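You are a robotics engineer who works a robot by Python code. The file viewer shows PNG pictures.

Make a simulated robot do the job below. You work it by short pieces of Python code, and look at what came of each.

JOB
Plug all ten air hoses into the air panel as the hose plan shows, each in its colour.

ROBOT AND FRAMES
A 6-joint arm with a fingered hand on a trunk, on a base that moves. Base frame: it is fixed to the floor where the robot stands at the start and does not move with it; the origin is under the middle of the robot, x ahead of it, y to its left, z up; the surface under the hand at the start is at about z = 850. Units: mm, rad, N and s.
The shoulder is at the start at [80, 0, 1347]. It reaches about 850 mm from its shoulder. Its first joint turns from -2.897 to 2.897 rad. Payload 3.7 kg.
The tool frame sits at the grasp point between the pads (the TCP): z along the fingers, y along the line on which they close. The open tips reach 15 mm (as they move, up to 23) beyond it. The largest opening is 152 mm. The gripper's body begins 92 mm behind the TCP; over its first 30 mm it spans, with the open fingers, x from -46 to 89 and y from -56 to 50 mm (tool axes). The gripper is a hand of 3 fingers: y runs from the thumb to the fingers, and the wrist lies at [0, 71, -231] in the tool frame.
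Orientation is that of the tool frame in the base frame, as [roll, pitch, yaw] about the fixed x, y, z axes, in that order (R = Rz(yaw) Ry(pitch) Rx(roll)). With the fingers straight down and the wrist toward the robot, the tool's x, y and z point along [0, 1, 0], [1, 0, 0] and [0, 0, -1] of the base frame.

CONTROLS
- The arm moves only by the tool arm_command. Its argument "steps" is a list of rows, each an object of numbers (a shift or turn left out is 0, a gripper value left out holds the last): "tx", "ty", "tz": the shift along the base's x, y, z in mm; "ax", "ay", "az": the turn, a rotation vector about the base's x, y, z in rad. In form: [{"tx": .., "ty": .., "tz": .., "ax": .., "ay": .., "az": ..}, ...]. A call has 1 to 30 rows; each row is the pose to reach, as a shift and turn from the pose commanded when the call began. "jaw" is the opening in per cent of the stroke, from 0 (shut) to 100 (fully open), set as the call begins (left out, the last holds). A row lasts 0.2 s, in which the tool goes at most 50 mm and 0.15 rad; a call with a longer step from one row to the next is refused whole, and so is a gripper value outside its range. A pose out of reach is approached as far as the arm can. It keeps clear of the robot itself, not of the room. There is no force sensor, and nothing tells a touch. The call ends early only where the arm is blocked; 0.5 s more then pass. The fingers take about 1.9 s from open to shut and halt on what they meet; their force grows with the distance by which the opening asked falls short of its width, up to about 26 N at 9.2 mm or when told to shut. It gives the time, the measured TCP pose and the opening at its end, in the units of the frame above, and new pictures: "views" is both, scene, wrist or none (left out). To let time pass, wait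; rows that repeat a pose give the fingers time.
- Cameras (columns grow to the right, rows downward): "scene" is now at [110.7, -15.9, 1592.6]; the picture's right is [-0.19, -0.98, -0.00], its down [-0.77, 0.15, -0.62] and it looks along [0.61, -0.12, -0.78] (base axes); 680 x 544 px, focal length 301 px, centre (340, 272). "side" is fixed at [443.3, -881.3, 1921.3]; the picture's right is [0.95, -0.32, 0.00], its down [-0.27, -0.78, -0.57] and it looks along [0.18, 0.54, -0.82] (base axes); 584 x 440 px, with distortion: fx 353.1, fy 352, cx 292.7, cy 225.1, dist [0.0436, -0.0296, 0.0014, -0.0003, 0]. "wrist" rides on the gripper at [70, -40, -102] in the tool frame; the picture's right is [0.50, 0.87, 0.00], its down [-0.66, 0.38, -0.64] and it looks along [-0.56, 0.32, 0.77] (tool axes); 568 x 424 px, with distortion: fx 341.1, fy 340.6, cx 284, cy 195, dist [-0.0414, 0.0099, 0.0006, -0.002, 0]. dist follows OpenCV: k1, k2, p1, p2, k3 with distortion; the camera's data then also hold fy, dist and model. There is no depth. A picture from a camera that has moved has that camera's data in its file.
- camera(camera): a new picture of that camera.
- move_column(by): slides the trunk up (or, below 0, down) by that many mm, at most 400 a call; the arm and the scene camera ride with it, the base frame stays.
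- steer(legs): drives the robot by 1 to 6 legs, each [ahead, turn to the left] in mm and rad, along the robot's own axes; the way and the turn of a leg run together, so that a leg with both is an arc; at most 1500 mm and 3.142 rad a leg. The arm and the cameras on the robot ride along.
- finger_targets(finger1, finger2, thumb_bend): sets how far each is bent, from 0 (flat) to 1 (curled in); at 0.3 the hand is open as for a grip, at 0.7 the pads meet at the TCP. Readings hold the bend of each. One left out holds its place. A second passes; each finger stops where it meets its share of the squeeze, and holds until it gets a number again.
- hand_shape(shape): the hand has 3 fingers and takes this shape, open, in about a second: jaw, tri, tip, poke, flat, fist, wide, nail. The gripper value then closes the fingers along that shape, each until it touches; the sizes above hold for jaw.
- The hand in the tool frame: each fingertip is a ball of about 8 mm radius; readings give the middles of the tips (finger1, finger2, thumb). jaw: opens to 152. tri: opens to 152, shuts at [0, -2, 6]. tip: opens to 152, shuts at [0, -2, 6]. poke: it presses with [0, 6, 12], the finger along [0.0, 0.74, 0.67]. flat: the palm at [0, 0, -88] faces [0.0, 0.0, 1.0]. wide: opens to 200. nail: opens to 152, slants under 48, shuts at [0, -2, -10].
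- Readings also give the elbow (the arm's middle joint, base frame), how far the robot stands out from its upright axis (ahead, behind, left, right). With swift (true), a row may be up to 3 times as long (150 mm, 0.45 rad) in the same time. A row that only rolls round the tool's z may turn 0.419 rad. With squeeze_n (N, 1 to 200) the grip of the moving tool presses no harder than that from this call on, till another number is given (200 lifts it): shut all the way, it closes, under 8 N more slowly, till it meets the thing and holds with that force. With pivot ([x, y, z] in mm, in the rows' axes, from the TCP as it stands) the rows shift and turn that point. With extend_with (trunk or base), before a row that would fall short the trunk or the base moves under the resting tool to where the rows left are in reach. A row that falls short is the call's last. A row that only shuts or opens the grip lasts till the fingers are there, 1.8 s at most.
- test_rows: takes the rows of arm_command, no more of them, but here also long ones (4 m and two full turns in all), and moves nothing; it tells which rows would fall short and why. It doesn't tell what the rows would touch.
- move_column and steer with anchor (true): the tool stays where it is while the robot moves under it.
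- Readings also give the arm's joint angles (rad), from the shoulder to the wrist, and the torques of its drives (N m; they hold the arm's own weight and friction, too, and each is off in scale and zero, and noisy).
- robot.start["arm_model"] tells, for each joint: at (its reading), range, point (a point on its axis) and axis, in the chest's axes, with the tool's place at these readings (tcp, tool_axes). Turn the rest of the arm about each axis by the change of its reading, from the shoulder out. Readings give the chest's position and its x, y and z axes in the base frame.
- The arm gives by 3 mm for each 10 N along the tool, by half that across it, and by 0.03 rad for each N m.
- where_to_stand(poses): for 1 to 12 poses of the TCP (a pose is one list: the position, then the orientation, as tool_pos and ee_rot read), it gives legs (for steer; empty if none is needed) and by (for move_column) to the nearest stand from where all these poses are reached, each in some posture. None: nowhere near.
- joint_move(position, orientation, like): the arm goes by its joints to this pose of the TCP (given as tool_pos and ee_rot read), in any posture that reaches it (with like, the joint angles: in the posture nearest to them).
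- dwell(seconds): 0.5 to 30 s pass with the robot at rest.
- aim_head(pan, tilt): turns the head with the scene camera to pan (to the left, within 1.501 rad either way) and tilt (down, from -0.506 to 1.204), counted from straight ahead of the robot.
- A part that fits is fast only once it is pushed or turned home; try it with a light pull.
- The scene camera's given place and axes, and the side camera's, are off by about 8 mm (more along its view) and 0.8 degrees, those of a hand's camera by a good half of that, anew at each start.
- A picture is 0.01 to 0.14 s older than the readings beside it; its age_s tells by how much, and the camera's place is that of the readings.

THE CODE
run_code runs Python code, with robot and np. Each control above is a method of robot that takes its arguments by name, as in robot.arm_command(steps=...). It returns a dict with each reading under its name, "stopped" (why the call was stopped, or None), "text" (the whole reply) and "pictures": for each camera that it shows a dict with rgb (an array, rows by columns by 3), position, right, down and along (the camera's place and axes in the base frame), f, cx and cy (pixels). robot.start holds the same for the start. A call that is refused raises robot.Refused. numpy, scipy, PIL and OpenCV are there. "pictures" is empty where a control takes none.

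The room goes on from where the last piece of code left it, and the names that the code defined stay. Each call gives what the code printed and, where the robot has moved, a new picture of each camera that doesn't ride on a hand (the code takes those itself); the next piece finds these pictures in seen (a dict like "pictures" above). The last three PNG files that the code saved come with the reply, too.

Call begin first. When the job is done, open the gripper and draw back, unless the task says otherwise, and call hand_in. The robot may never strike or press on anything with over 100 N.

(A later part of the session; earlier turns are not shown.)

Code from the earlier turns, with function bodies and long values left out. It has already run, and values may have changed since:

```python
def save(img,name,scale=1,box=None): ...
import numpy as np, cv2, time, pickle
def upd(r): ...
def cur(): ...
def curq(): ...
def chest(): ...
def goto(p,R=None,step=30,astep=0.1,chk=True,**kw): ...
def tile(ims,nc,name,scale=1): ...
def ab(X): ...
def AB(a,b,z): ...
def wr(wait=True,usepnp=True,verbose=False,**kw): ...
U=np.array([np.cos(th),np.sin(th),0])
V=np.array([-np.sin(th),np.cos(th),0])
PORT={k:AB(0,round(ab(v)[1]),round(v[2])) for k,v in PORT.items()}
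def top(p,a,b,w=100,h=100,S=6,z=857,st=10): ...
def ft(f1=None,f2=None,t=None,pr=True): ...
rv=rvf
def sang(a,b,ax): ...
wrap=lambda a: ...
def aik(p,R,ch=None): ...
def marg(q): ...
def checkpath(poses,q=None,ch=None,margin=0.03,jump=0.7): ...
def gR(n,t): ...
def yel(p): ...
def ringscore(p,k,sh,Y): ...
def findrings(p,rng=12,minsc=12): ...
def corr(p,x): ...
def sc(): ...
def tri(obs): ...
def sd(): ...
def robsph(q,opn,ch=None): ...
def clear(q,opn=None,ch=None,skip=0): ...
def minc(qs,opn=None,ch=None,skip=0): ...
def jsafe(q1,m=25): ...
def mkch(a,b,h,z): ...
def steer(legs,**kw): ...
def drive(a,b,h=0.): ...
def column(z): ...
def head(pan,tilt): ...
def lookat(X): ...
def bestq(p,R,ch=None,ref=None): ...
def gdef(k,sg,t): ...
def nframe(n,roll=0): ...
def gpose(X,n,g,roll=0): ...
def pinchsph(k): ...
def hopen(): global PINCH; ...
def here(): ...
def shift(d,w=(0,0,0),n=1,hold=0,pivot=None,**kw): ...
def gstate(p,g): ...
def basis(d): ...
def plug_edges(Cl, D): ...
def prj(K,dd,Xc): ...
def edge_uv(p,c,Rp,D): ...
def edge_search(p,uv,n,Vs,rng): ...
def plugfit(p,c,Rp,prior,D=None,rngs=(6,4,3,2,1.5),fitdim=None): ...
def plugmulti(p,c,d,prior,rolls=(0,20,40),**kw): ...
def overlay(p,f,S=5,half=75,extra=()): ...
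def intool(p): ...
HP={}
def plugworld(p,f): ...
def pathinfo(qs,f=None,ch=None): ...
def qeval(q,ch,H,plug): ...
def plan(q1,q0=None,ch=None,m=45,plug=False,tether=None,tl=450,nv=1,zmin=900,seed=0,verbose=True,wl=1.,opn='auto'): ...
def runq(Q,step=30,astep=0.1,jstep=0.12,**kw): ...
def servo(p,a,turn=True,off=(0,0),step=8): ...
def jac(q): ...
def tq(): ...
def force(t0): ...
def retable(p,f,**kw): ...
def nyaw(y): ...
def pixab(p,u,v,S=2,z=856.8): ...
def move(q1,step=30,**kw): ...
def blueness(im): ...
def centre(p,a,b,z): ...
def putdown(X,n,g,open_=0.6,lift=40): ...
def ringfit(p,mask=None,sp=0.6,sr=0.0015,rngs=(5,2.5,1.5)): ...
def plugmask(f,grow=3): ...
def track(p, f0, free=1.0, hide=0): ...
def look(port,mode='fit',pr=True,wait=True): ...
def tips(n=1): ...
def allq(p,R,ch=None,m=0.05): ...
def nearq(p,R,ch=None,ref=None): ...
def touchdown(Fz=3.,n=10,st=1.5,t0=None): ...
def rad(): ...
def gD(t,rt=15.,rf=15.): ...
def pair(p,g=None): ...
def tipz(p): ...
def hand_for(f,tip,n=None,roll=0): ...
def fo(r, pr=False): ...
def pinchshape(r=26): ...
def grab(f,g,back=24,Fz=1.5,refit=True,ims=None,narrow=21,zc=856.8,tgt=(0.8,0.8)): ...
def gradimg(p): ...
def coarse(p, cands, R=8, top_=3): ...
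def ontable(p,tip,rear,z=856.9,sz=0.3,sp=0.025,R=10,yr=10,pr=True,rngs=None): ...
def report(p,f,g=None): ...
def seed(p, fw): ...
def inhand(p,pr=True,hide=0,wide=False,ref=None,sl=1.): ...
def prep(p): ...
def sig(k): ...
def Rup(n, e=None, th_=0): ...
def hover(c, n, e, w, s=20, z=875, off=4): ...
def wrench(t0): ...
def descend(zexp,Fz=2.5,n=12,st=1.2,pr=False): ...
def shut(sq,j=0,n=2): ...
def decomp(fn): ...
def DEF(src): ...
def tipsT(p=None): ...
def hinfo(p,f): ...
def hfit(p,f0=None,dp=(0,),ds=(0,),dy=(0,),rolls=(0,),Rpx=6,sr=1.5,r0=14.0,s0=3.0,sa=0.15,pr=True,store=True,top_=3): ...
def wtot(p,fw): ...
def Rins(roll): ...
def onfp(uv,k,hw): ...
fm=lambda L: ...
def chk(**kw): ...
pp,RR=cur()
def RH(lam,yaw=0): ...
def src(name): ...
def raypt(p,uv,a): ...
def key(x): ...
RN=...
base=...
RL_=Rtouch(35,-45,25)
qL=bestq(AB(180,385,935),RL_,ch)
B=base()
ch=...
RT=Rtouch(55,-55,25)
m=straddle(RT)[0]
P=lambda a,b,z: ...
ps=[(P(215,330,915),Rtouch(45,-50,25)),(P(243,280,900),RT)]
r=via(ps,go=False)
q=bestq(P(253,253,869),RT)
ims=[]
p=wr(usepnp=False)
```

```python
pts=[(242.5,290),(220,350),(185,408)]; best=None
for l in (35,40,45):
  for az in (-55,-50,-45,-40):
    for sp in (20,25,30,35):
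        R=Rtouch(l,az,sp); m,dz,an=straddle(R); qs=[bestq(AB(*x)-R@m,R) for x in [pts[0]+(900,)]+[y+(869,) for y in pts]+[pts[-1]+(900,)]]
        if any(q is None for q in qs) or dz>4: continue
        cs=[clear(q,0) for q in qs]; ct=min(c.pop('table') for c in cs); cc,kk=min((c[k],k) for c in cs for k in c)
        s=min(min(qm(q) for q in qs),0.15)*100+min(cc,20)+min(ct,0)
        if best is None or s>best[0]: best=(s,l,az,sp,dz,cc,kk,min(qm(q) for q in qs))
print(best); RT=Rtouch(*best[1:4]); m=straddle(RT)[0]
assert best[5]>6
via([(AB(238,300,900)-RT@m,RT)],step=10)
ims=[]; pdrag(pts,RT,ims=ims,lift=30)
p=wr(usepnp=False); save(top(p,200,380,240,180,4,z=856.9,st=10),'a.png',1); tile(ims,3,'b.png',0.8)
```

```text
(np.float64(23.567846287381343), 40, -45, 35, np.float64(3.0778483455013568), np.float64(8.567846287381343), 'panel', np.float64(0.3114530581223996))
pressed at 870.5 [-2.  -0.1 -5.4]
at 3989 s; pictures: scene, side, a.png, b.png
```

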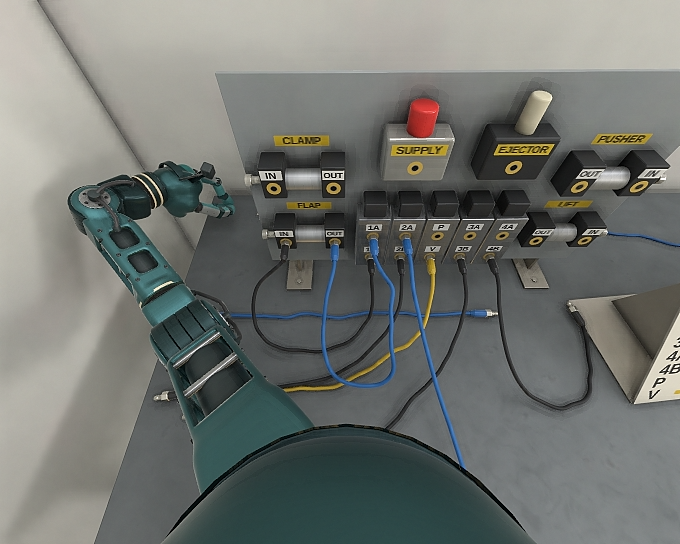

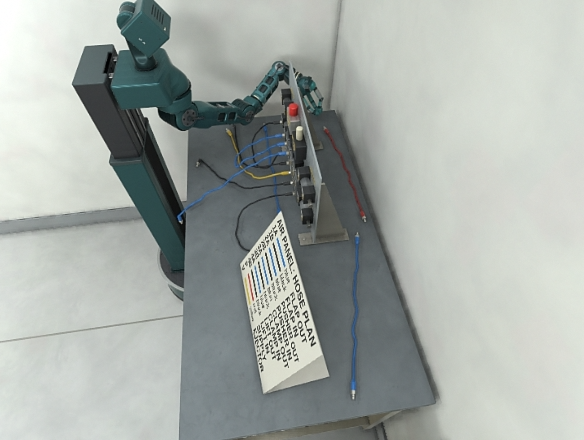

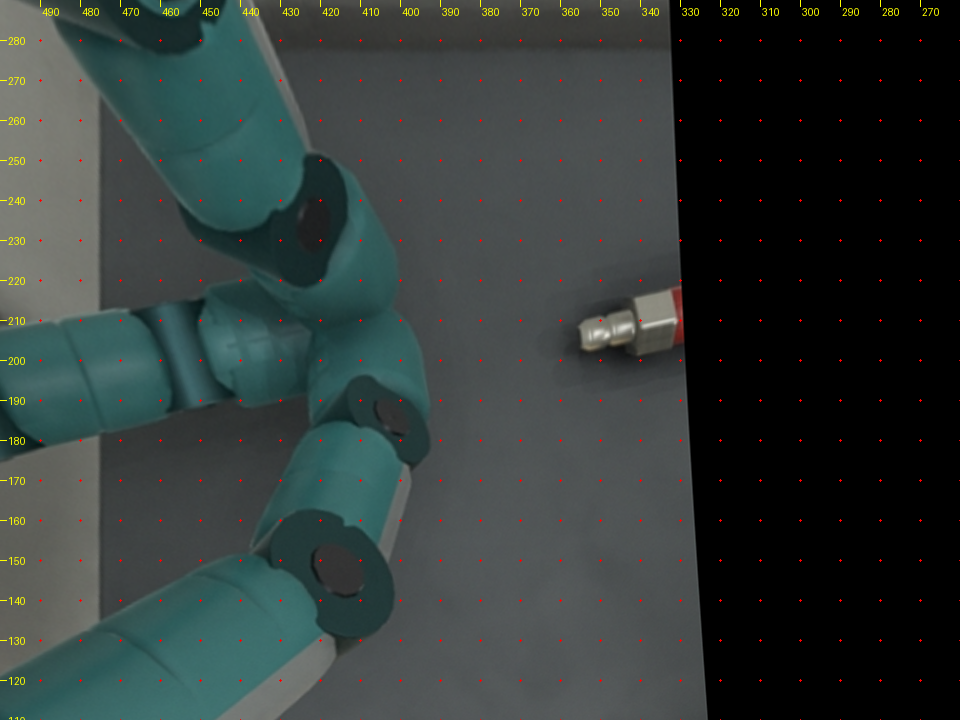

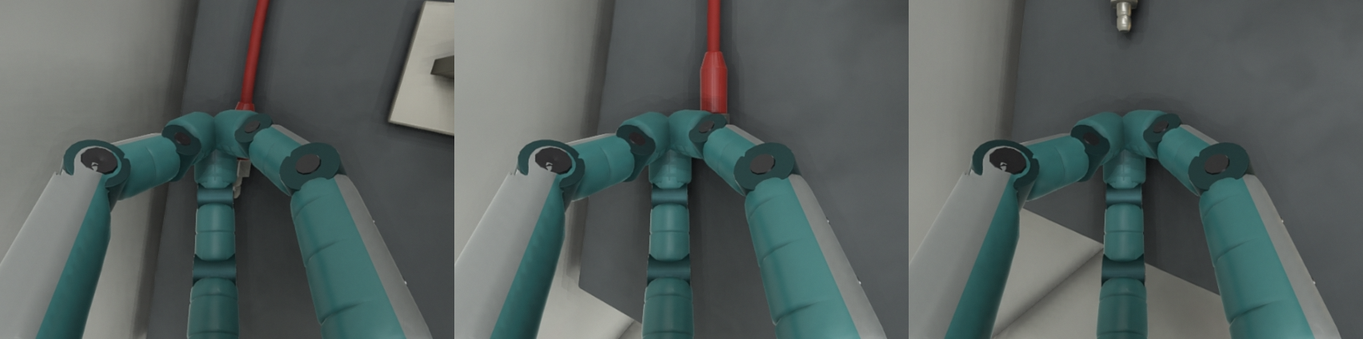

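```python
pts=[(213,321),(198,375),(180,420)]
o=dragsearch(pts,102,Zs=(1150,),leans=(20,25,30,35,40),azs=range(-90,-20,10),top_=8)
```

```text
(30.6, 1150, 35, -40, 30, 0.34, 'wallL', 17, 9, 46)
(26.0, 1150, 25, -50, 20, 0.17, 'gusL2', 14, 10, 37)
(25.5, 1150, 30, -40, 30, 0.34, 'gusL2', 13, 10, 47)
(24.0, 1150, 30, -40, 20, 0.28, 'gusL2', 11, 10, 38)
(22.5, 1150, 30, -40, 10, 0.21, 'wallL', 9, 10, 29)
(19.9, 1150, 40, -30, 20, 0.38, 'gusL2', 9, 4, 40)
(18.9, 1150, 40, -70, 100, 0.15, 'panel', 5, 9, 0)
(18.8, 1150, 25, -40, 10, 0.21, 'gusL2', 6, 10, 29)
at 3989 s; pictures: none, as the robot has not moved
```

```python
RT=Rtouch(27,-48,20); m,dz,an=straddle(RT); print(dz,an); P=lambda a,b,z:AB(a,b,z)-RT@m
via([(P(195,385,905),RT)],step=10); upd(robot.dwell(seconds=0.5))
p=wr(usepnp=False); fw=ontable(p,(206,355),(217,303)); ims=[top(p,200,350,200,160,3,z=856.9,st=20)]
c=ab(fw['c']-18*nyaw(fw['yaw'])); print(c,fw['yaw'])
pdrag([(c[0],c[1]),(c[0]-16,c[1]+52)],RT,lift=30)
shift(45*V-8*U,n=4,hold=2); p=wr(usepnp=False); ims.append(top(p,200,380,200,160,3,z=856.9,st=20)); tile(ims,2,'a.png',1)
```

```text
0.8845657191722749 49.137585147222936
table plug c [209.  342.9 856.8] yaw 101.8 pitch -3.3 score 0.70 n 63 [0.73, 0.78, 0.63, 0.0]
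[212.683 325.232 856.823] 1.7770334811490807
pressed at 872.9 [-0.9  0.2 -6. ]
at 4003 s; pictures: scene, side, a.png
```

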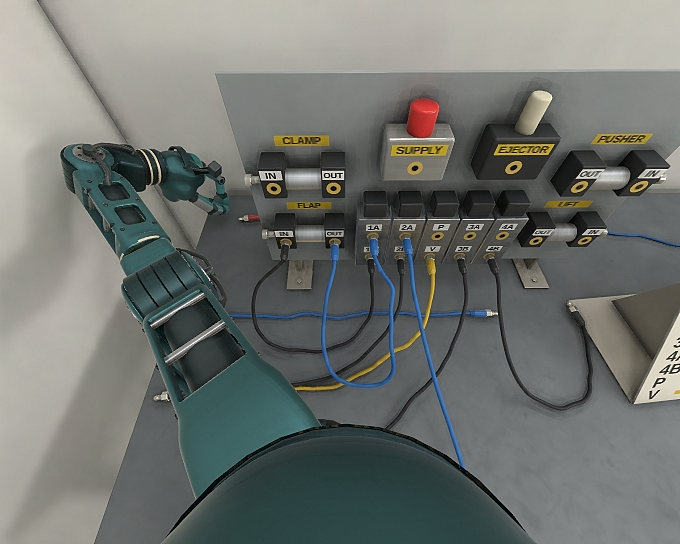

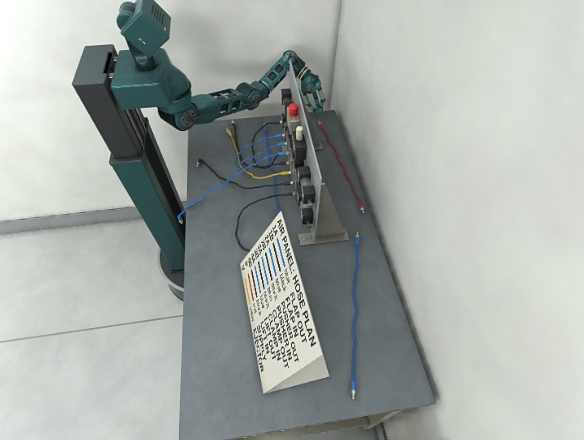

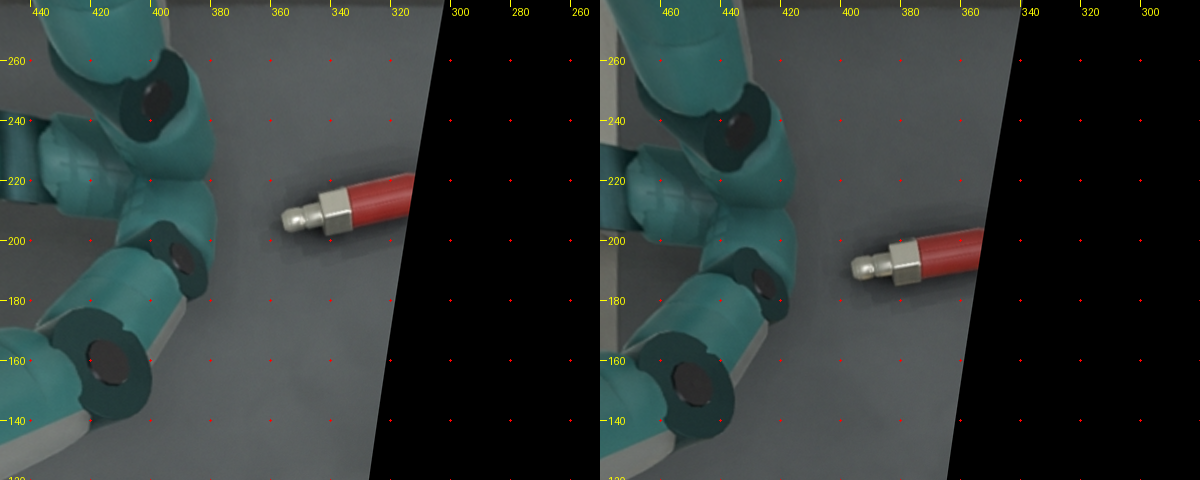

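```python
fw=ontable(p,(190,396),(198,344)); c=ab(fw['c']-18*nyaw(fw['yaw']))
pdrag([(c[0],c[1]),(c[0]-22,c[1]+54)],RT,lift=32)
via([(P(c[0]-35,452,912),RT)],step=10); upd(robot.dwell(seconds=0.5)); p=wr(usepnp=False); ims=[top(p,170,410,200,160,3,z=856.9,st=20)]
m=straddle(RN)[0]; P=lambda a,b,z:AB(a,b,z)-RN@m
via([(P(200,424,895),RN),(P(200,424,861),RN),(P(168,427,861),RN),(P(174,427,900),RN),(P(140,420,915),RN)],step=7); shape('nail',24)
p=wr(usepnp=False); ims.append(top(p,170,410,200,160,3,z=856.9,st=20)); tile(ims,2,'a.png',1.2)
```

```text
table plug c [192.1 382.8 856.9] yaw 97.5 pitch -3.4 score 0.70 n 63 [0.74, 0.85, 0.57, 0.0]
plan ok True min clr 11 len 77 zmax 928 
pressed at 874.3 [-0.1  0.3 -5.9]
at 4026 s; pictures: scene, side, a.png
```

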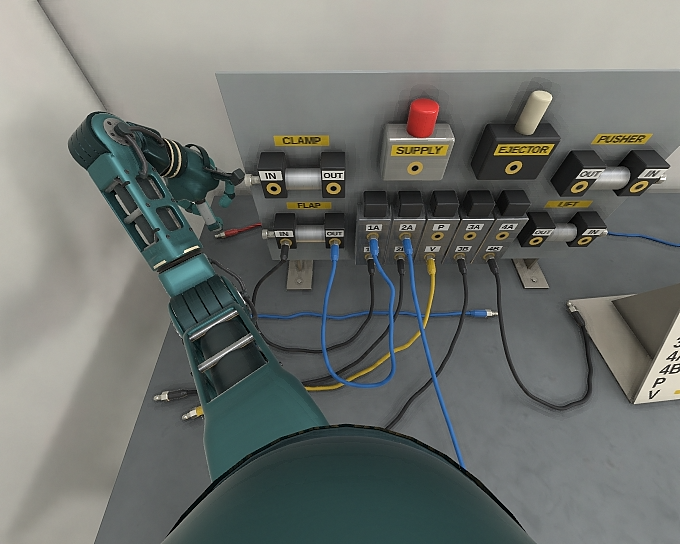

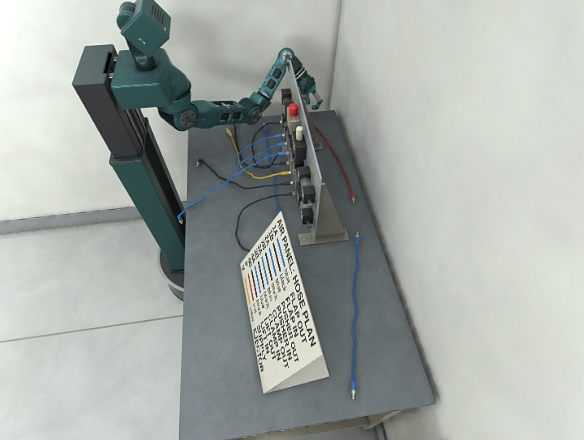

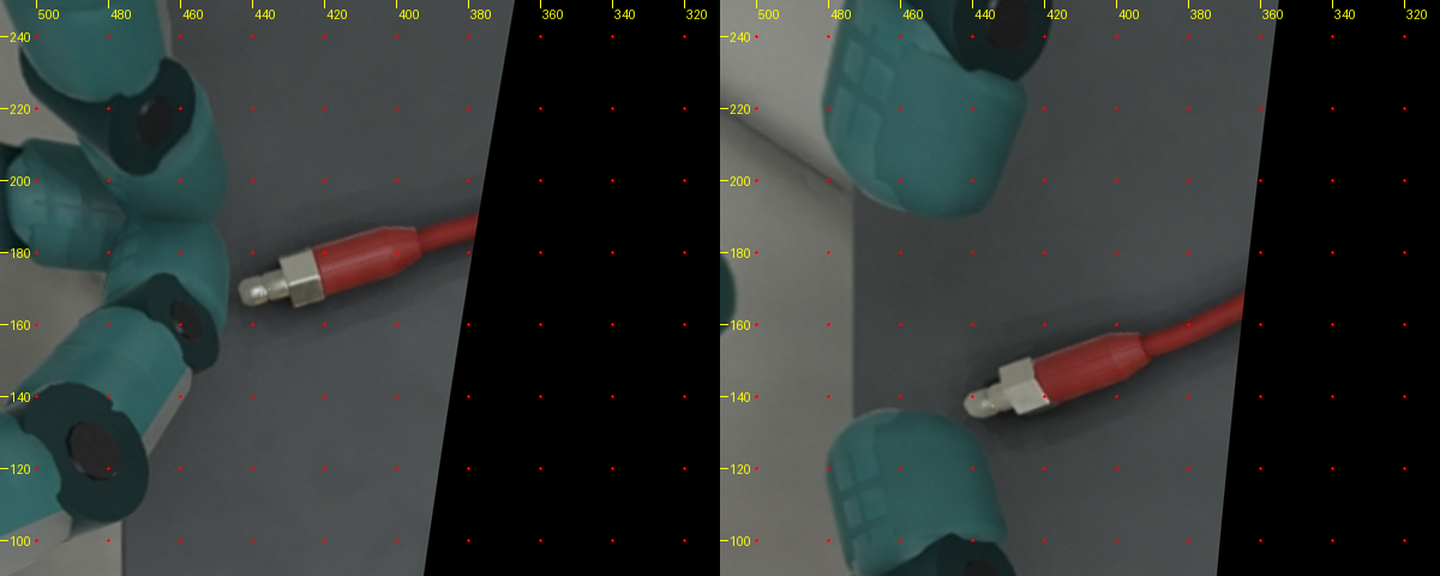

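```python
column(1182); tip=(137,442); rear=(153,392)
p,fw=gohover(tip,rear,'B')
if fw['score']>0.45:
    p,f=pickto(fw,s=24.8); save(p['rgb'],'b.png',1.2)
```

```text
plan ok True min clr 29 len 88 zmax 949 
table plug c [140.9 427.5 857.2] yaw 108.5 pitch -0.0 score 0.67 n 55 [0.9, 0.84, 0.55, 0.52]
touch at cmd z 844.9 [-0.1  0.2 -3.6]
tcp z 848.2
opening 18.0 [[15.1, 9.0, -10.1], [-13.7, 9.1, -10.5], [-0.4, -16.5, -10.3]]
opening 12.7 [[13.9, 8.0, -9.9], [-9.9, 6.1, -12.3], [0.3, -13.1, -11.9]]
opening 10.4 [[15.7, 9.5, -9.7], [-8.6, 4.7, -12.1], [0.2, -10.7, -11.9]]
hand: pivot -2.7 side 5.4 s 25.9 out 1.2 offw 3.5 | tips s [24.  18.1 35.8] r [12.  12.2 10.8] score 0.78 n 52 [0.83, 0.79, 0.66, 0.95]
pinch s 21.0
at 4041 s; pictures: scene, side, b.png
```

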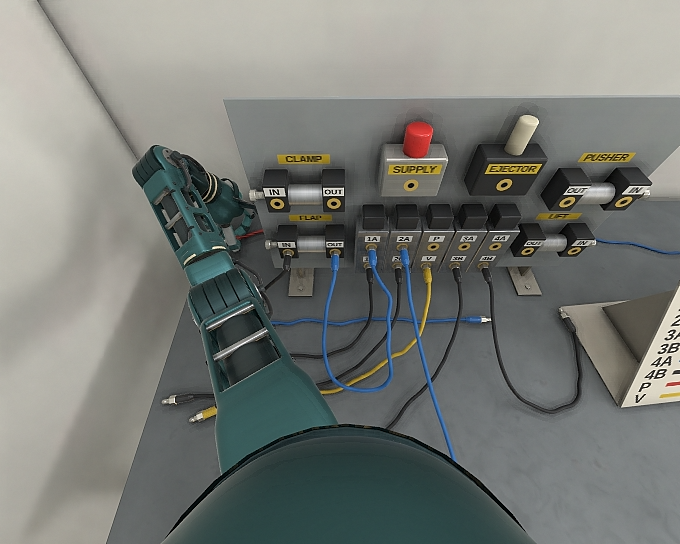

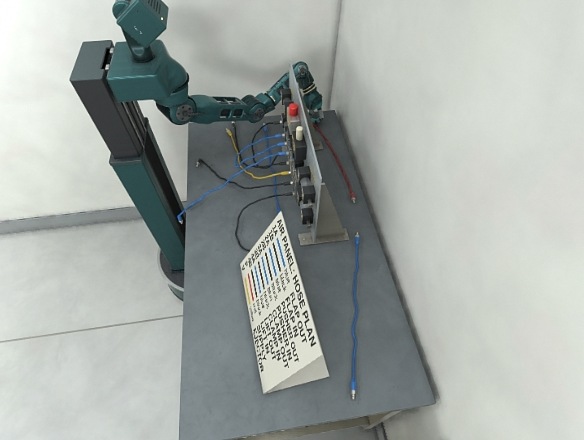

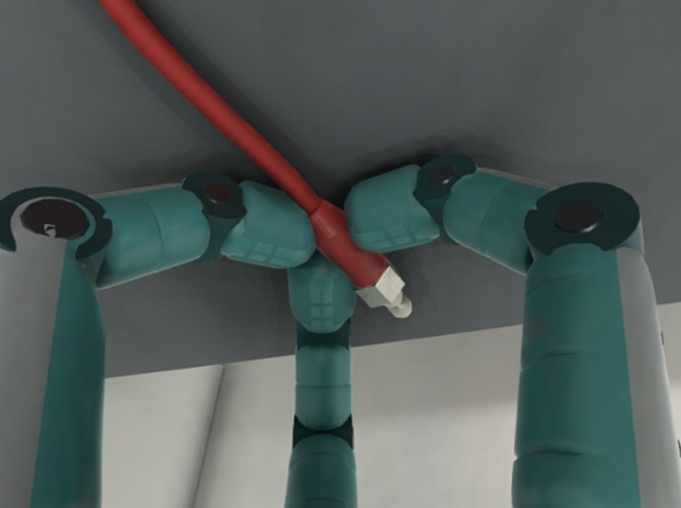

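```python
shift((0,0,25),n=3); slowcol(1250); P=ab(cur()[0])
pp([((150,420,P[2]+15),(-0.15,1,0.45))],cm=20,pr=False)
slowcol(1360); P=ab(cur()[0])
pp([((150,425,P[2]+15),(-0.1,0.8,0.8))],cm=20,pr=False)
slowcol(1467); P=ab(cur()[0])
pp([((150,425,P[2]+15),(-0.05,0.5,1)),((150,430,1280),(0,0.45,1)),((150,435,1340),(0,0.35,1)),((145,435,1400),(0,0.2,1)),((135,435,1450),(0,0,1))],cm=25,last=RH(103,60)); upd(robot.dwell(seconds=2))
save(wr(usepnp=False)['rgb'],'b.png',1.2)
```

```text
clr (np.float64(35.81355903385592), 'panel')
clr (np.float64(20.33544408197544), 'plate')
[ 150.  425. 1210.] dev 20 q [-0.3   0.55  1.81  0.06 -1.54 -1.55] qm 0.47 z-axis [ 0.32  0.81 -0.48]
[ 150.  430. 1280.] dev 20 q [-0.22  0.54  1.88  0.33 -1.5  -1.28] qm 0.51 z-axis [ 0.35  0.92 -0.16]
[ 150.  435. 1340.] dev 20 q [-0.21  0.64  1.9   0.39 -1.58 -1.2 ] qm 0.42 z-axis [ 0.34  0.94 -0.09]
[ 145.  435. 1400.] dev 20 q [-0.14  0.76  1.8   0.73 -1.72 -0.88] qm 0.29 z-axis [0.26 0.96 0.09]
[ 135.  435. 1450.] dev 0 q [-0.19  0.75  1.99  0.76 -1.76 -0.31] qm 0.25 z-axis [0.49 0.84 0.22]
clr (np.float64(22.049730546933382), 'plate')
at 4068 s; pictures: scene, side, b.png
```

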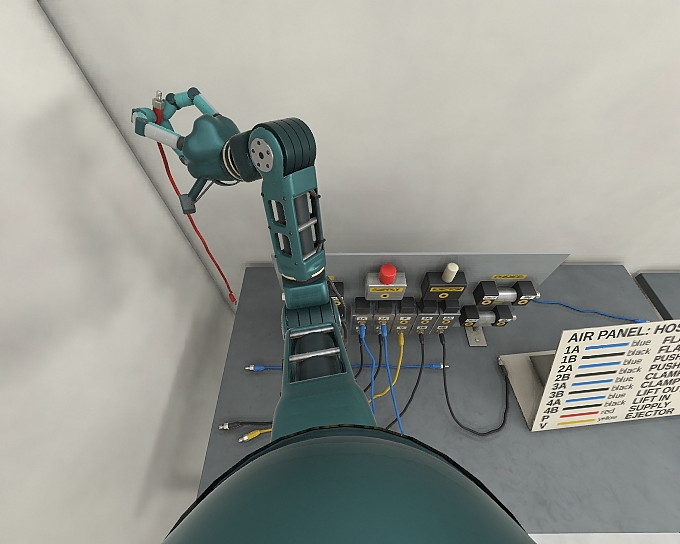

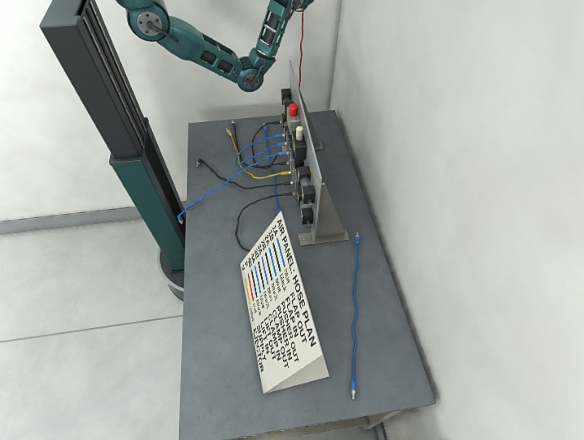

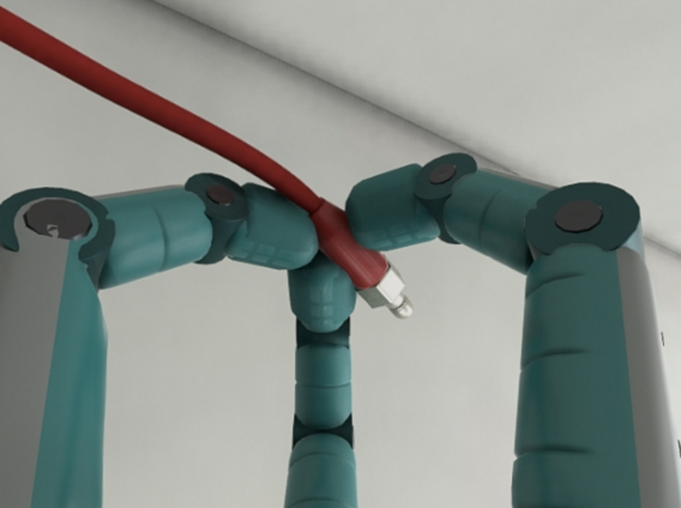

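```python
B=base(); assert sweepok(curq(),[(B[0],B[1],B[3]),(-872,B[1],B[3])],12)
for a in (-560,-700,-872): toa(a,False); upd(robot.dwell(seconds=0.8))
pp([((-310,390,1450),(0,0,1)),((-325,350,1415),(0,0,1))],step=14,pr=False); upd(robot.dwell(seconds=2)); ims=[sd()['rgb'][60:300,100:340]]
pp([((-322,290,1388),(0,-0.2,1)),((-300,200,1368),(0.05,-0.4,1)),((-260,105,1320),(0.15,-0.55,1))],step=14,pr=False); ims.append(sd()['rgb'][60:300,100:340])
pp([((-220,30,1245),(0.3,-0.55,1)),((-190,-15,1140),(0.55,-0.4,1))],step=14,last=RH(62,-12)); upd(robot.dwell(seconds=1)); ims.append(sd()['rgb'][60:300,100:340])
tile(ims,3,'a.png',2)
anchordrive(-680,-200)
```

```text
sweep (66, 'plate', array([-451.,  155., 1467.]))
clr (np.float64(166.48311083026613), 'wallL')
clr (np.float64(265.83818361240856), 'plate')
[-220.   30. 1245.] dev 0 q [ 0.54  0.57  1.71  0.67 -1.79 -0.56] qm 0.22 z-axis [ 0.91  0.39 -0.11]
[-190.  -15. 1140.] dev 0 q [ 0.3   0.58  1.55  0.04 -1.75 -0.08] qm 0.25 z-axis [ 0.86 -0.18 -0.47]
clr (np.float64(170.45698014720588), 'panel')
no way at [-718.36 -128.4    -1.08]
at 4096 s; pictures: scene, side, a.png
```

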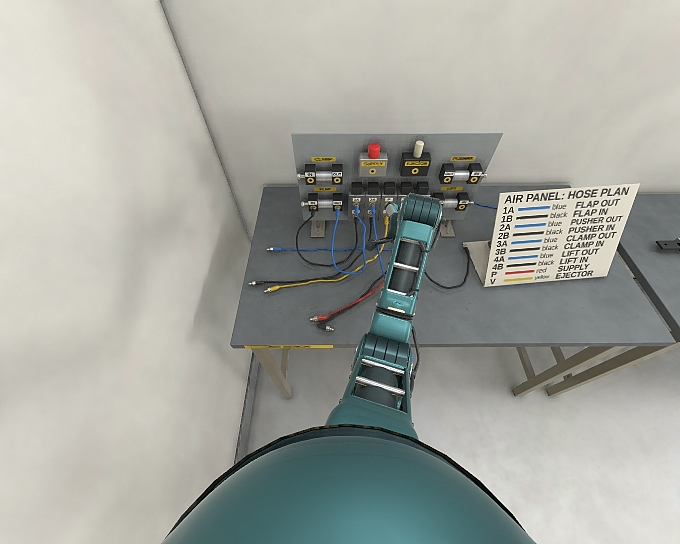

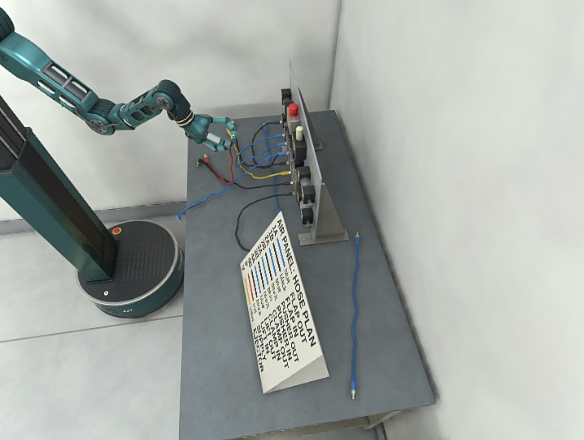

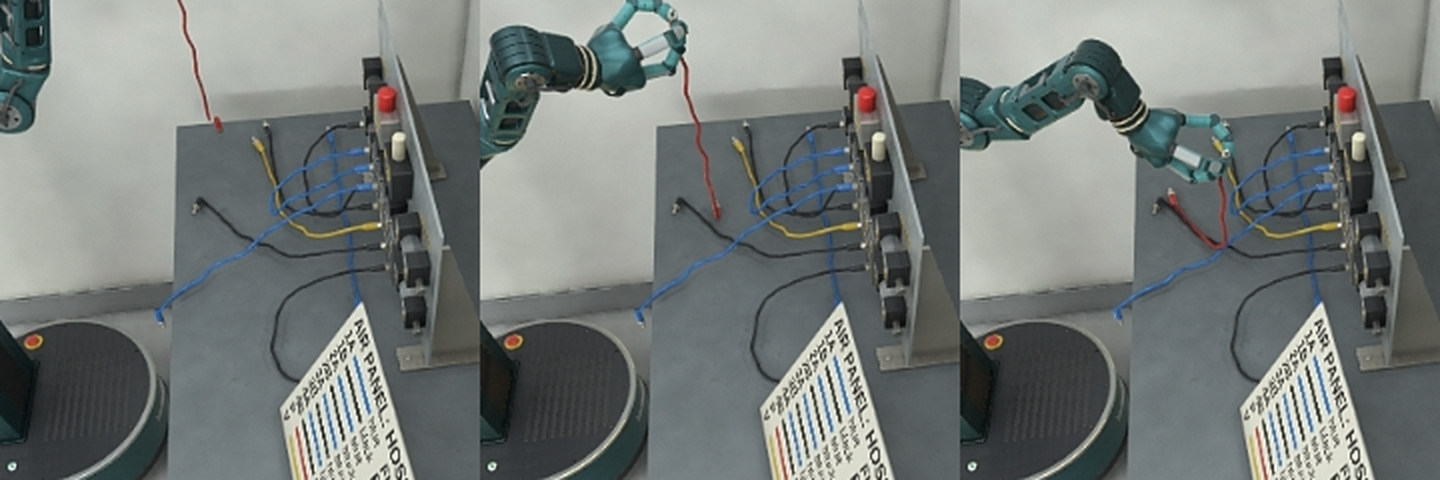

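```python
goto(AB(-180,-15,1090),RH(66,5),step=12)
ok=anchordrive(-670,-200)
if ok:
    goto(AB(-135,-12,1040),RH(54,0),step=12); toa(-650,True); goto(AB(-115,-12,1025),rv(U*np.radians(12))@RH(48),step=12)
    p,f=hchk(); save(p['rgb'],'b.png',1.2); print(insmarg('P',39,chest()))
```

```text
[  0.23 161.    55.  ]
(np.float64(-667.2566104953551), np.float64(-204.25214825428907), np.float64(6.52262279587923e-05), np.float64(1467.4)) [-181.14   -13.451 1088.   ]
hand: pivot -5.2 side 4.8 s 26.1 out -0.2 offw 4.0 | tips s [25.  19.7 33.5] r [10.8 11.4 11.3] score 0.63 n 51 [0.8, 0.44, 0.64, 0.8]
0.43
at 4130 s; pictures: scene, side, b.png
```

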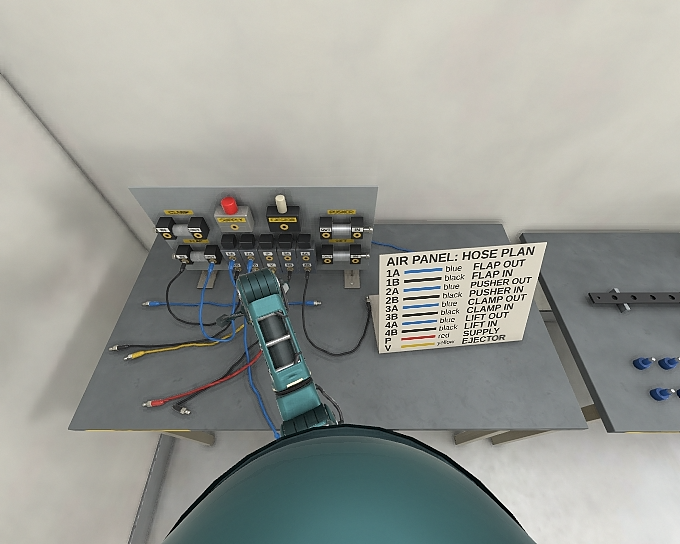

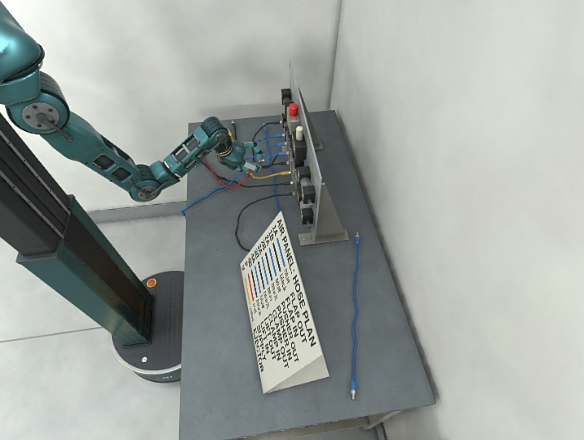

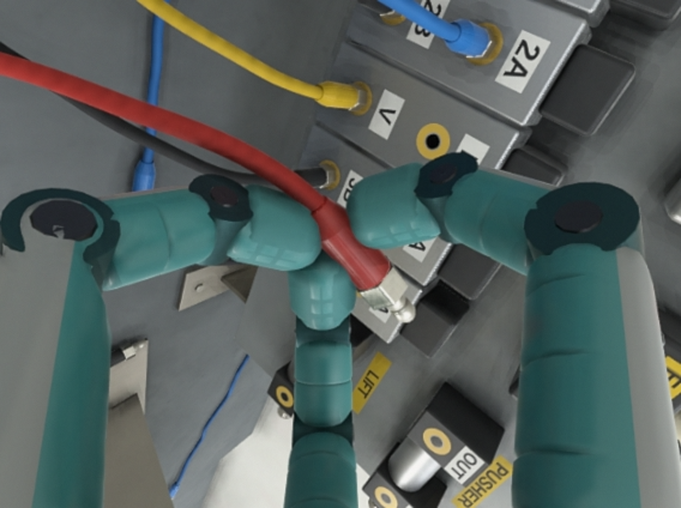

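```python
p,f=topinch(t=0.42); ft(t=0.27); p=wr(usepnp=False); f=pfit(p,f,2); HP['f']=f; save(p['rgb'],'b.png',1.2)
for l1 in (52,56,60,64):
    E=plan_entry('P',roll=39,lam1=l1,pr=False); X,R=E['fin']; q=bestq(X,R); X2=X+(f['s']-16)*U
    print(l1,'handa at s=16: %.1f'%handa(X2,R),plugclr(X2,R),round(qm(q),2))
```

```text
opening 7.3 [[15.8, 8.6, -8.4], [-6.0, 3.8, -12.5], [0.1, -8.6, -12.0]]
{'thumb_bend': 0.42} bend [0.71, 0.75, 0.38] tips [[14.8, 8.0, -7.7], [-8.9, 5.2, -10.5], [0.1, -51.1, 1.8]] open 47.5
pinch: phi -4.6 side -7.0 s 20.9 out -3.1 ox 0.8 gap 23.1 score 0.66
{'thumb_bend': 0.27} bend [0.71, 0.74, 0.31] tips [[14.8, 8.0, -7.7], [-9.5, 4.7, -10.7], [0.2, -73.5, 6.0]] open 70.3
pinch: phi -4.0 side -7.0 s 20.7 out -3.2 ox 1.6 gap 24.7 score 0.62
52 handa at s=16: 0.5 (np.float64(13.0), '2B', 'f2.0') 0.45
56 handa at s=16: 0.3 (np.float64(11.1), '2B', 'f2.0') 0.46
60 handa at s=16: -0.5 (np.float64(9.9), '2B', 'f2.0') 0.47
64 handa at s=16: -1.8 (np.float64(9.5), '2B', 'f2.0') 0.48
at 4136 s; pictures: scene, side, b.png
```

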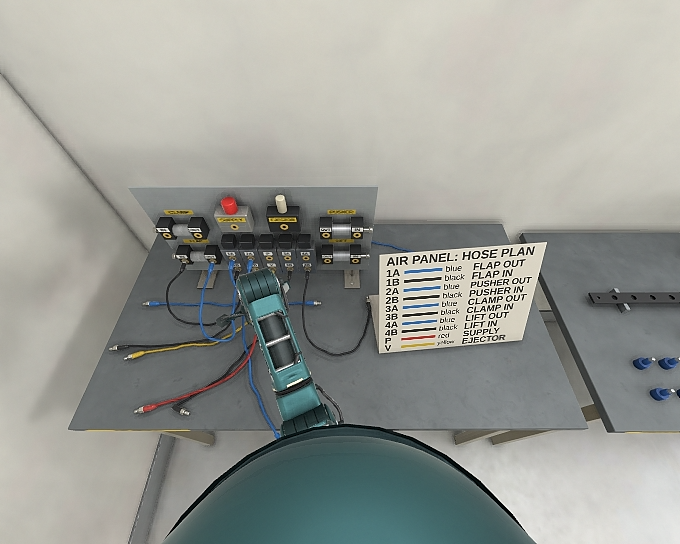

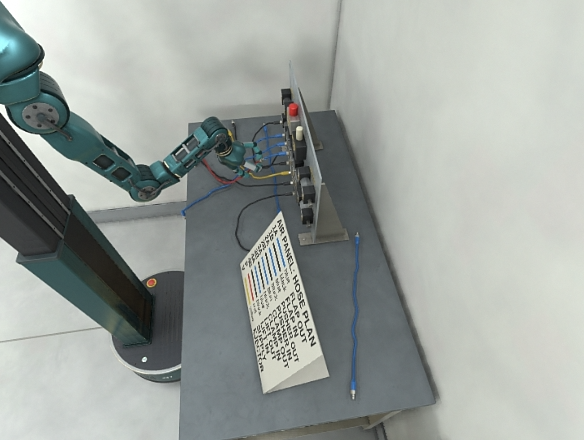

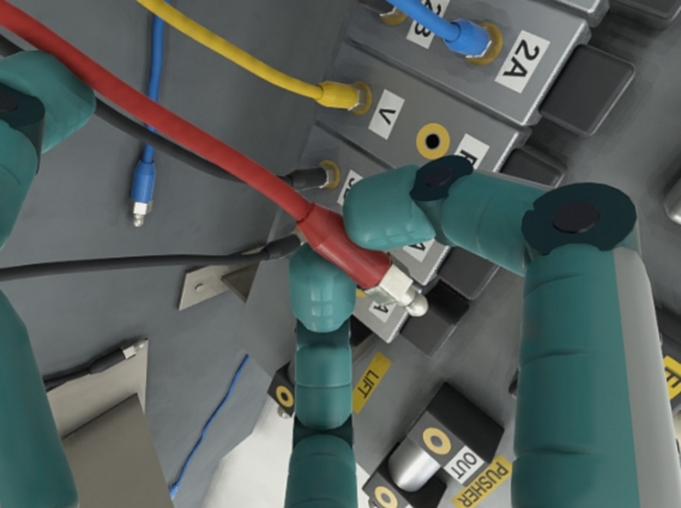

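```python
RO=rv(U*np.radians(39))
for l1 in (52,58,64,70):
    g=repiv(f,l1); out=[]
    for y in (-6,-3,0,3,6):
        R=RO@Rpin(f,l1,y); X=PORT['P']+14*U-R@tipP(g)-(R@g['d']-U)*(-f['s']-14)+(f['s']-16)*U; out.append(round(float(handa(X,R)),1))
    print(l1,out)
print(f['sd']); decomp(handa); decomp(Rpin)
```

```text
52 [-2.1, -0.5, 1.0, 2.5, 3.9]
58 [-3.8, -2.3, -0.8, 0.6, 2.1]
64 [-5.2, -4.2, -2.7, -1.3, 0.1]
70 [-5.4, -6.1, -4.8, -3.4, -2.0]
-6.99296042356503
ab P c1 0 [] support R .T U @ c1 0 [] + ret
RH lam yaw c2 f 'F' [] .T @ ret
at 4136 s; pictures: none, as the robot has not moved
```

```python
DEF('''
def plan_entry(port,roll=0,lam0=42,lam1=60,pr=True):
    f=HP['f']; RO=rv(U*np.radians(roll)); g=repiv(f,lam1); out={}
    def ent(y): R=RO@Rpin(f,lam0,y); return PORT[port]+0.5*U-R@tipT(f),R
    def fin(y): R=RO@Rpin(f,lam1,y); return PORT[port]+14*U-R@tipP(g)-(R@g['d']-U)*(-f['s']-14),R
    ys=sorted(np.arange(-12,12.1,1),key=lambda y:abs(y+f['sd']))
    y0=next((y for y in ys if handa(*ent(y))<-3.5),min(ys,key=lambda y:handa(*ent(y))))
    ys=sorted(np.arange(-5,12.1,1),key=lambda y:abs(y+0.3*f['sd']))
    y1=next((y for y in ys if handa(*fin(y))+f['s']-16<-2),min(ys,key=lambda y:handa(*fin(y))))
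    E=dict(port=port,RO=RO,ent=ent(y0),fin=fin(y1),lam1=lam1)
    if pr:
        for nm,y in (('ent',y0),('fin',y1)):
            q=bestq(*E[nm]); print(nm,'yaw',y,'handa %.1f'%handa(*E[nm]),'plugs',plugclr(*E[nm]),'qm',None if q is None else round(qm(q),2),None if q is None else {k:round(v) for k,v in clear(q,30,None).items() if v<25 and k not in('panel','plate')})
    HP['E']=E; return E
''')
ok=enter('P',39,lam1=60,pinch=False)
if ok:
    ims=arc(over=1.0,n=10)
    p=pstat('P',HP['E']['tb'],3); tile(ims[-7:]+[p['w']],4,'c.png',0.9); save(p['w'],'b.png',2)
```

```text
pinch: phi -4.1 side -7.0 s 20.8 out -3.0 ox 1.5 gap 24.7 score 0.62
ent yaw -8.0 handa -3.7 plugs (np.float64(4.9), '2A', 'f0.0') qm 0.34 {}
fin yaw -2.0 handa -7.2 plugs (np.float64(10.5), '2B', 'f2.0') qm 0.49 {}
  ball [-5.   1.5 -0.7] yaw -35.6 pitch 24.7 phi -1.8 score 0.71 rings 108
  ball [-4.8  0.6 -0.1] yaw -35.4 pitch 24.2 phi -1.2 score 0.70 rings 107
  feed [-0.3 -0.6 -1.6] F [-0.5 -0.3  0.1] phi 2.5 sd -6.3
  feed [ 1.3 -0.5 -1. ] F [ 0.4 -0.8  0.5] phi 2.5 sd -6.2
  feed [ 1.7 -0.2 -1. ] F [ 2.  -1.2  0.7] phi 2.3 sd -6.8
  feed [ 1.9 -0.6 -1.1] F [ 2.6 -1.2  0.7] phi 0.9 sd -7.1
in True
  arc [-22.5  17.4 -13.8] |31.6| th 48 F [ 2.3 -2.8  1.8] Fa 4.0 Fp 0.7 gap 24.7
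  arc [-23.8  15.9 -12.9] |31.4| th 45 F [ 2.  -3.8  2.8] Fa 4.7 Fp 1.9 gap 24.7
  arc [-24.8  14.6 -12. ] |31.2| th 41 F [ 2.3 -4.2  3.7] Fa 5.4 Fp 2.7 gap 24.7
  arc [-26.2  12.9 -10.7] |31.1| th 37 F [ 2.2 -4.   3.6] Fa 5.0 Fp 3.0 gap 24.7
  arc [-27.3  10.   -9.8] |30.7| th 32 F [ 3.2 -3.7  3.1] Fa 5.3 Fp 2.4 gap 23.6
  arc [-28.2   8.   -8.1] |30.5| th 27 F [ 2.9 -3.9  3.8] Fa 5.1 Fp 3.5 gap 23.2
  arc [-29.    6.4  -6.8] |30.5| th 23 F [ 4.7 -3.7  4.1] Fa 6.5 Fp 3.2 gap 23.1
  arc [-29.7   3.8  -6.1] |30.5| th 19 F [ 4.2 -4.   4.4] Fa 5.9 Fp 4.3 gap 23.1
  arc [-27.5   1.1  -5.5] |28.1| th 17 F [ 5.2 -3.3  3.8] Fa 6.3 Fp 3.5 gap 24.7
  arc [-27.   -0.6  -3. ] |27.2| th 12 F [ 5.5 -3.5  3.2] Fa 6.2 Fp 3.8 gap 23.0
pinch [-26.4   0.4  -4. ] dep 10.5 F [ 6.5 -2.1  1.6] gap 23.0
at 4166 s; pictures: scene, side, a.png, c.png, b.png
```

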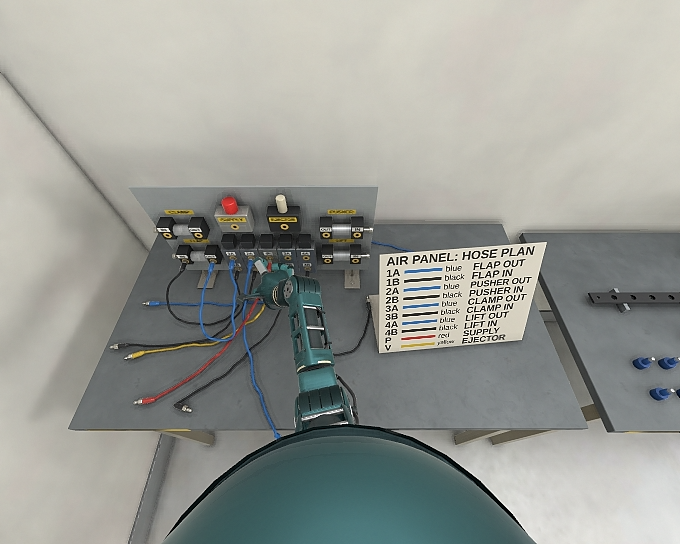

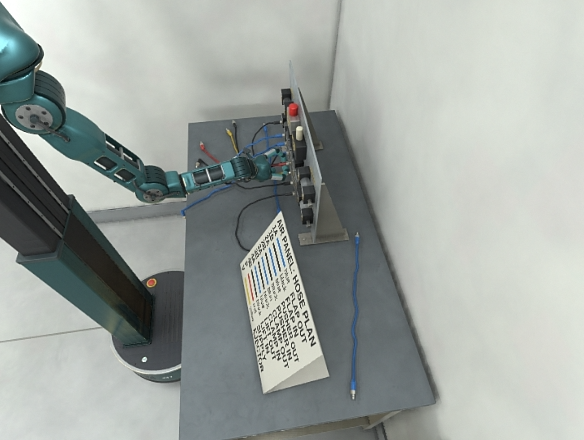

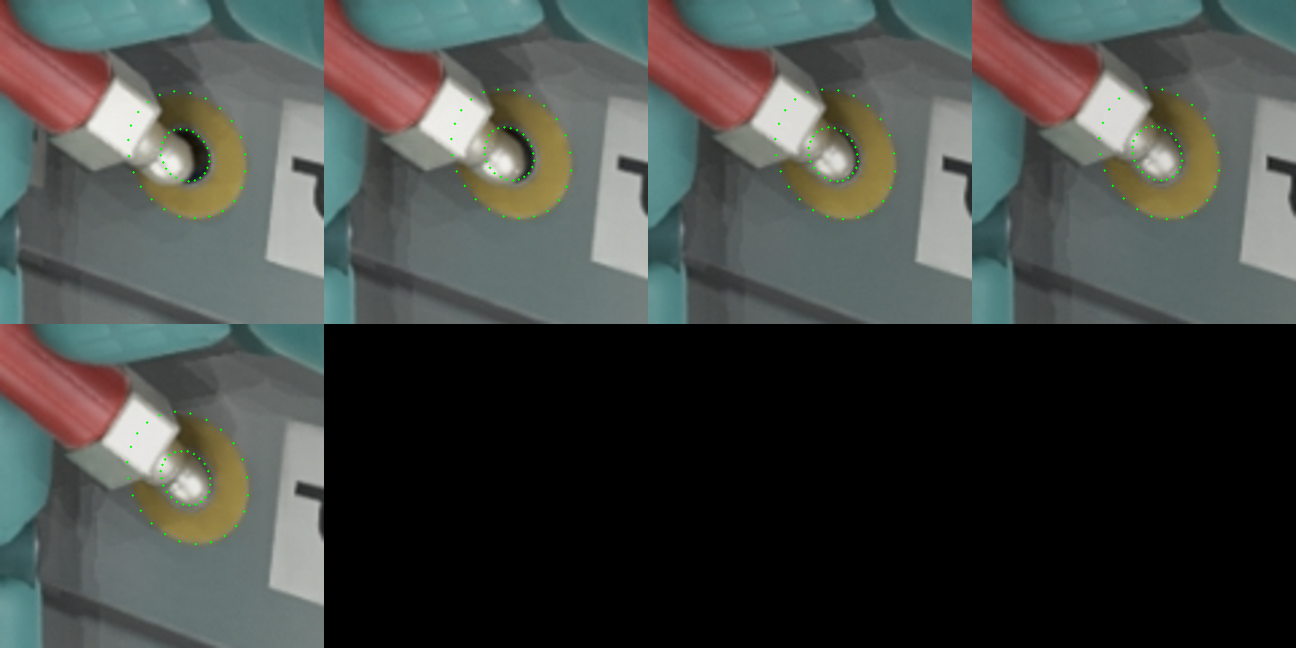

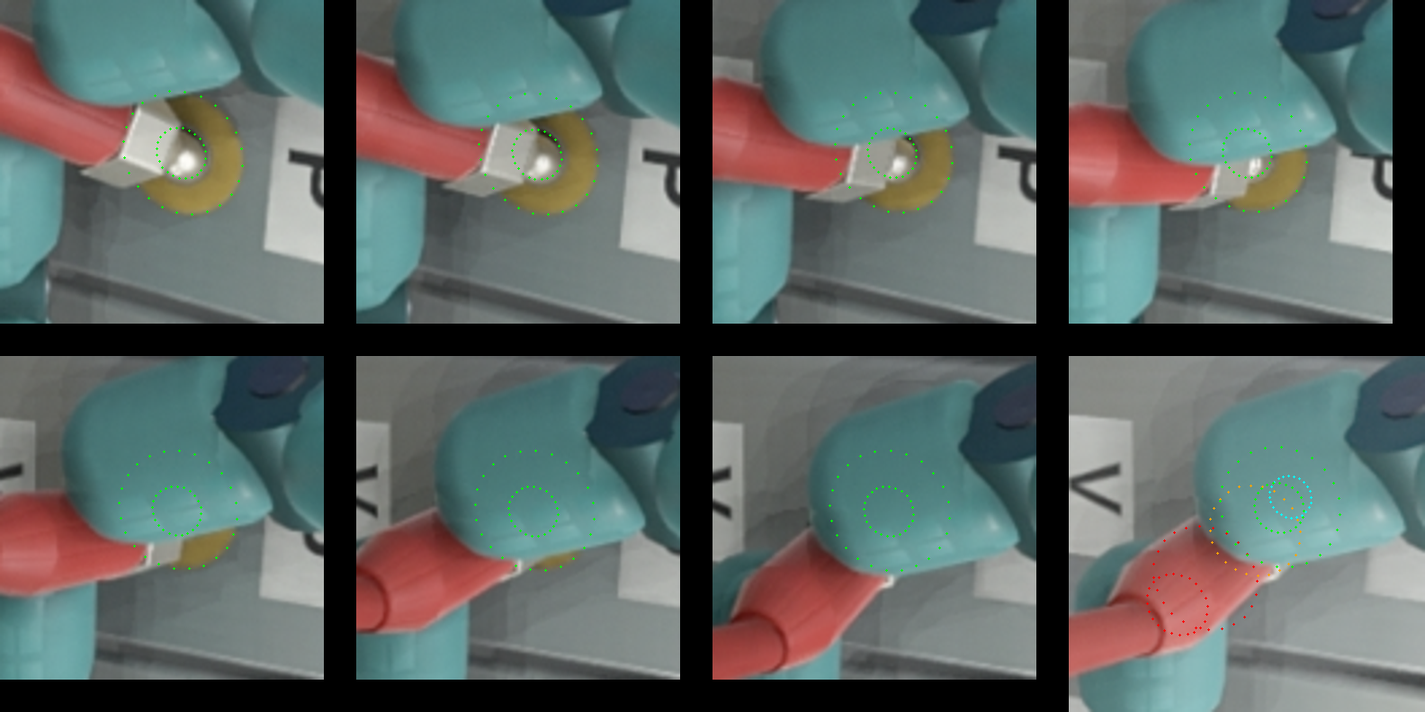

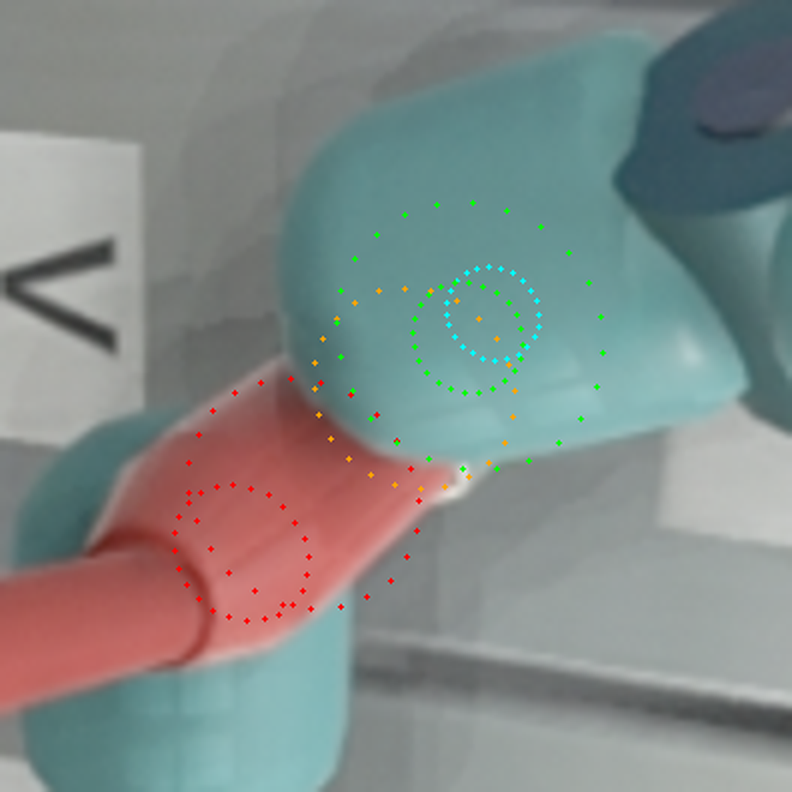

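```python
finish((0.8,-1.5))
```

```text
pinch [-26.4   0.4  -4. ] dep 10.5 F [ 6.6 -2.   1.7] gap 23.0
pinch [-24.6   0.4  -2.7] dep 12.2 F [ 6.5 -1.   3. ] gap 23.0
pinch [-24.1   0.9  -1.7] dep 12.8 F [ 8.2 -0.8  3.7] gap 22.6
pinch [-23.4   0.8  -1.9] dep 13.5 F [10.3 -1.2  3. ] gap 22.6
pinch [-22.4   1.3  -1.1] dep 14.4 F [11.8 -2.5  3.5] gap 23.6
pinch [-21.8   0.6  -0.1] dep 15.1 F [12.4 -3.6  3.8] gap 24.5
pinch [-21.    1.1  -0.5] dep 15.8 F [15.  -3.8  3.1] gap 24.5
pinch [-16.9   1.1  -0.9] dep 20.0 F [13.1 -3.5  3.2] gap 24.5
  click
pinch [-16.6   1.1  -1.1] dep 20.3 F [16.2 -3.6  2.8] gap 24.5
handa -2.3
click 6
P depth 4.0 yaw -3.4 pitch -7.6 score 0.62 n 58
at 4183 s; pictures: scene, side, b.png, a.png
```

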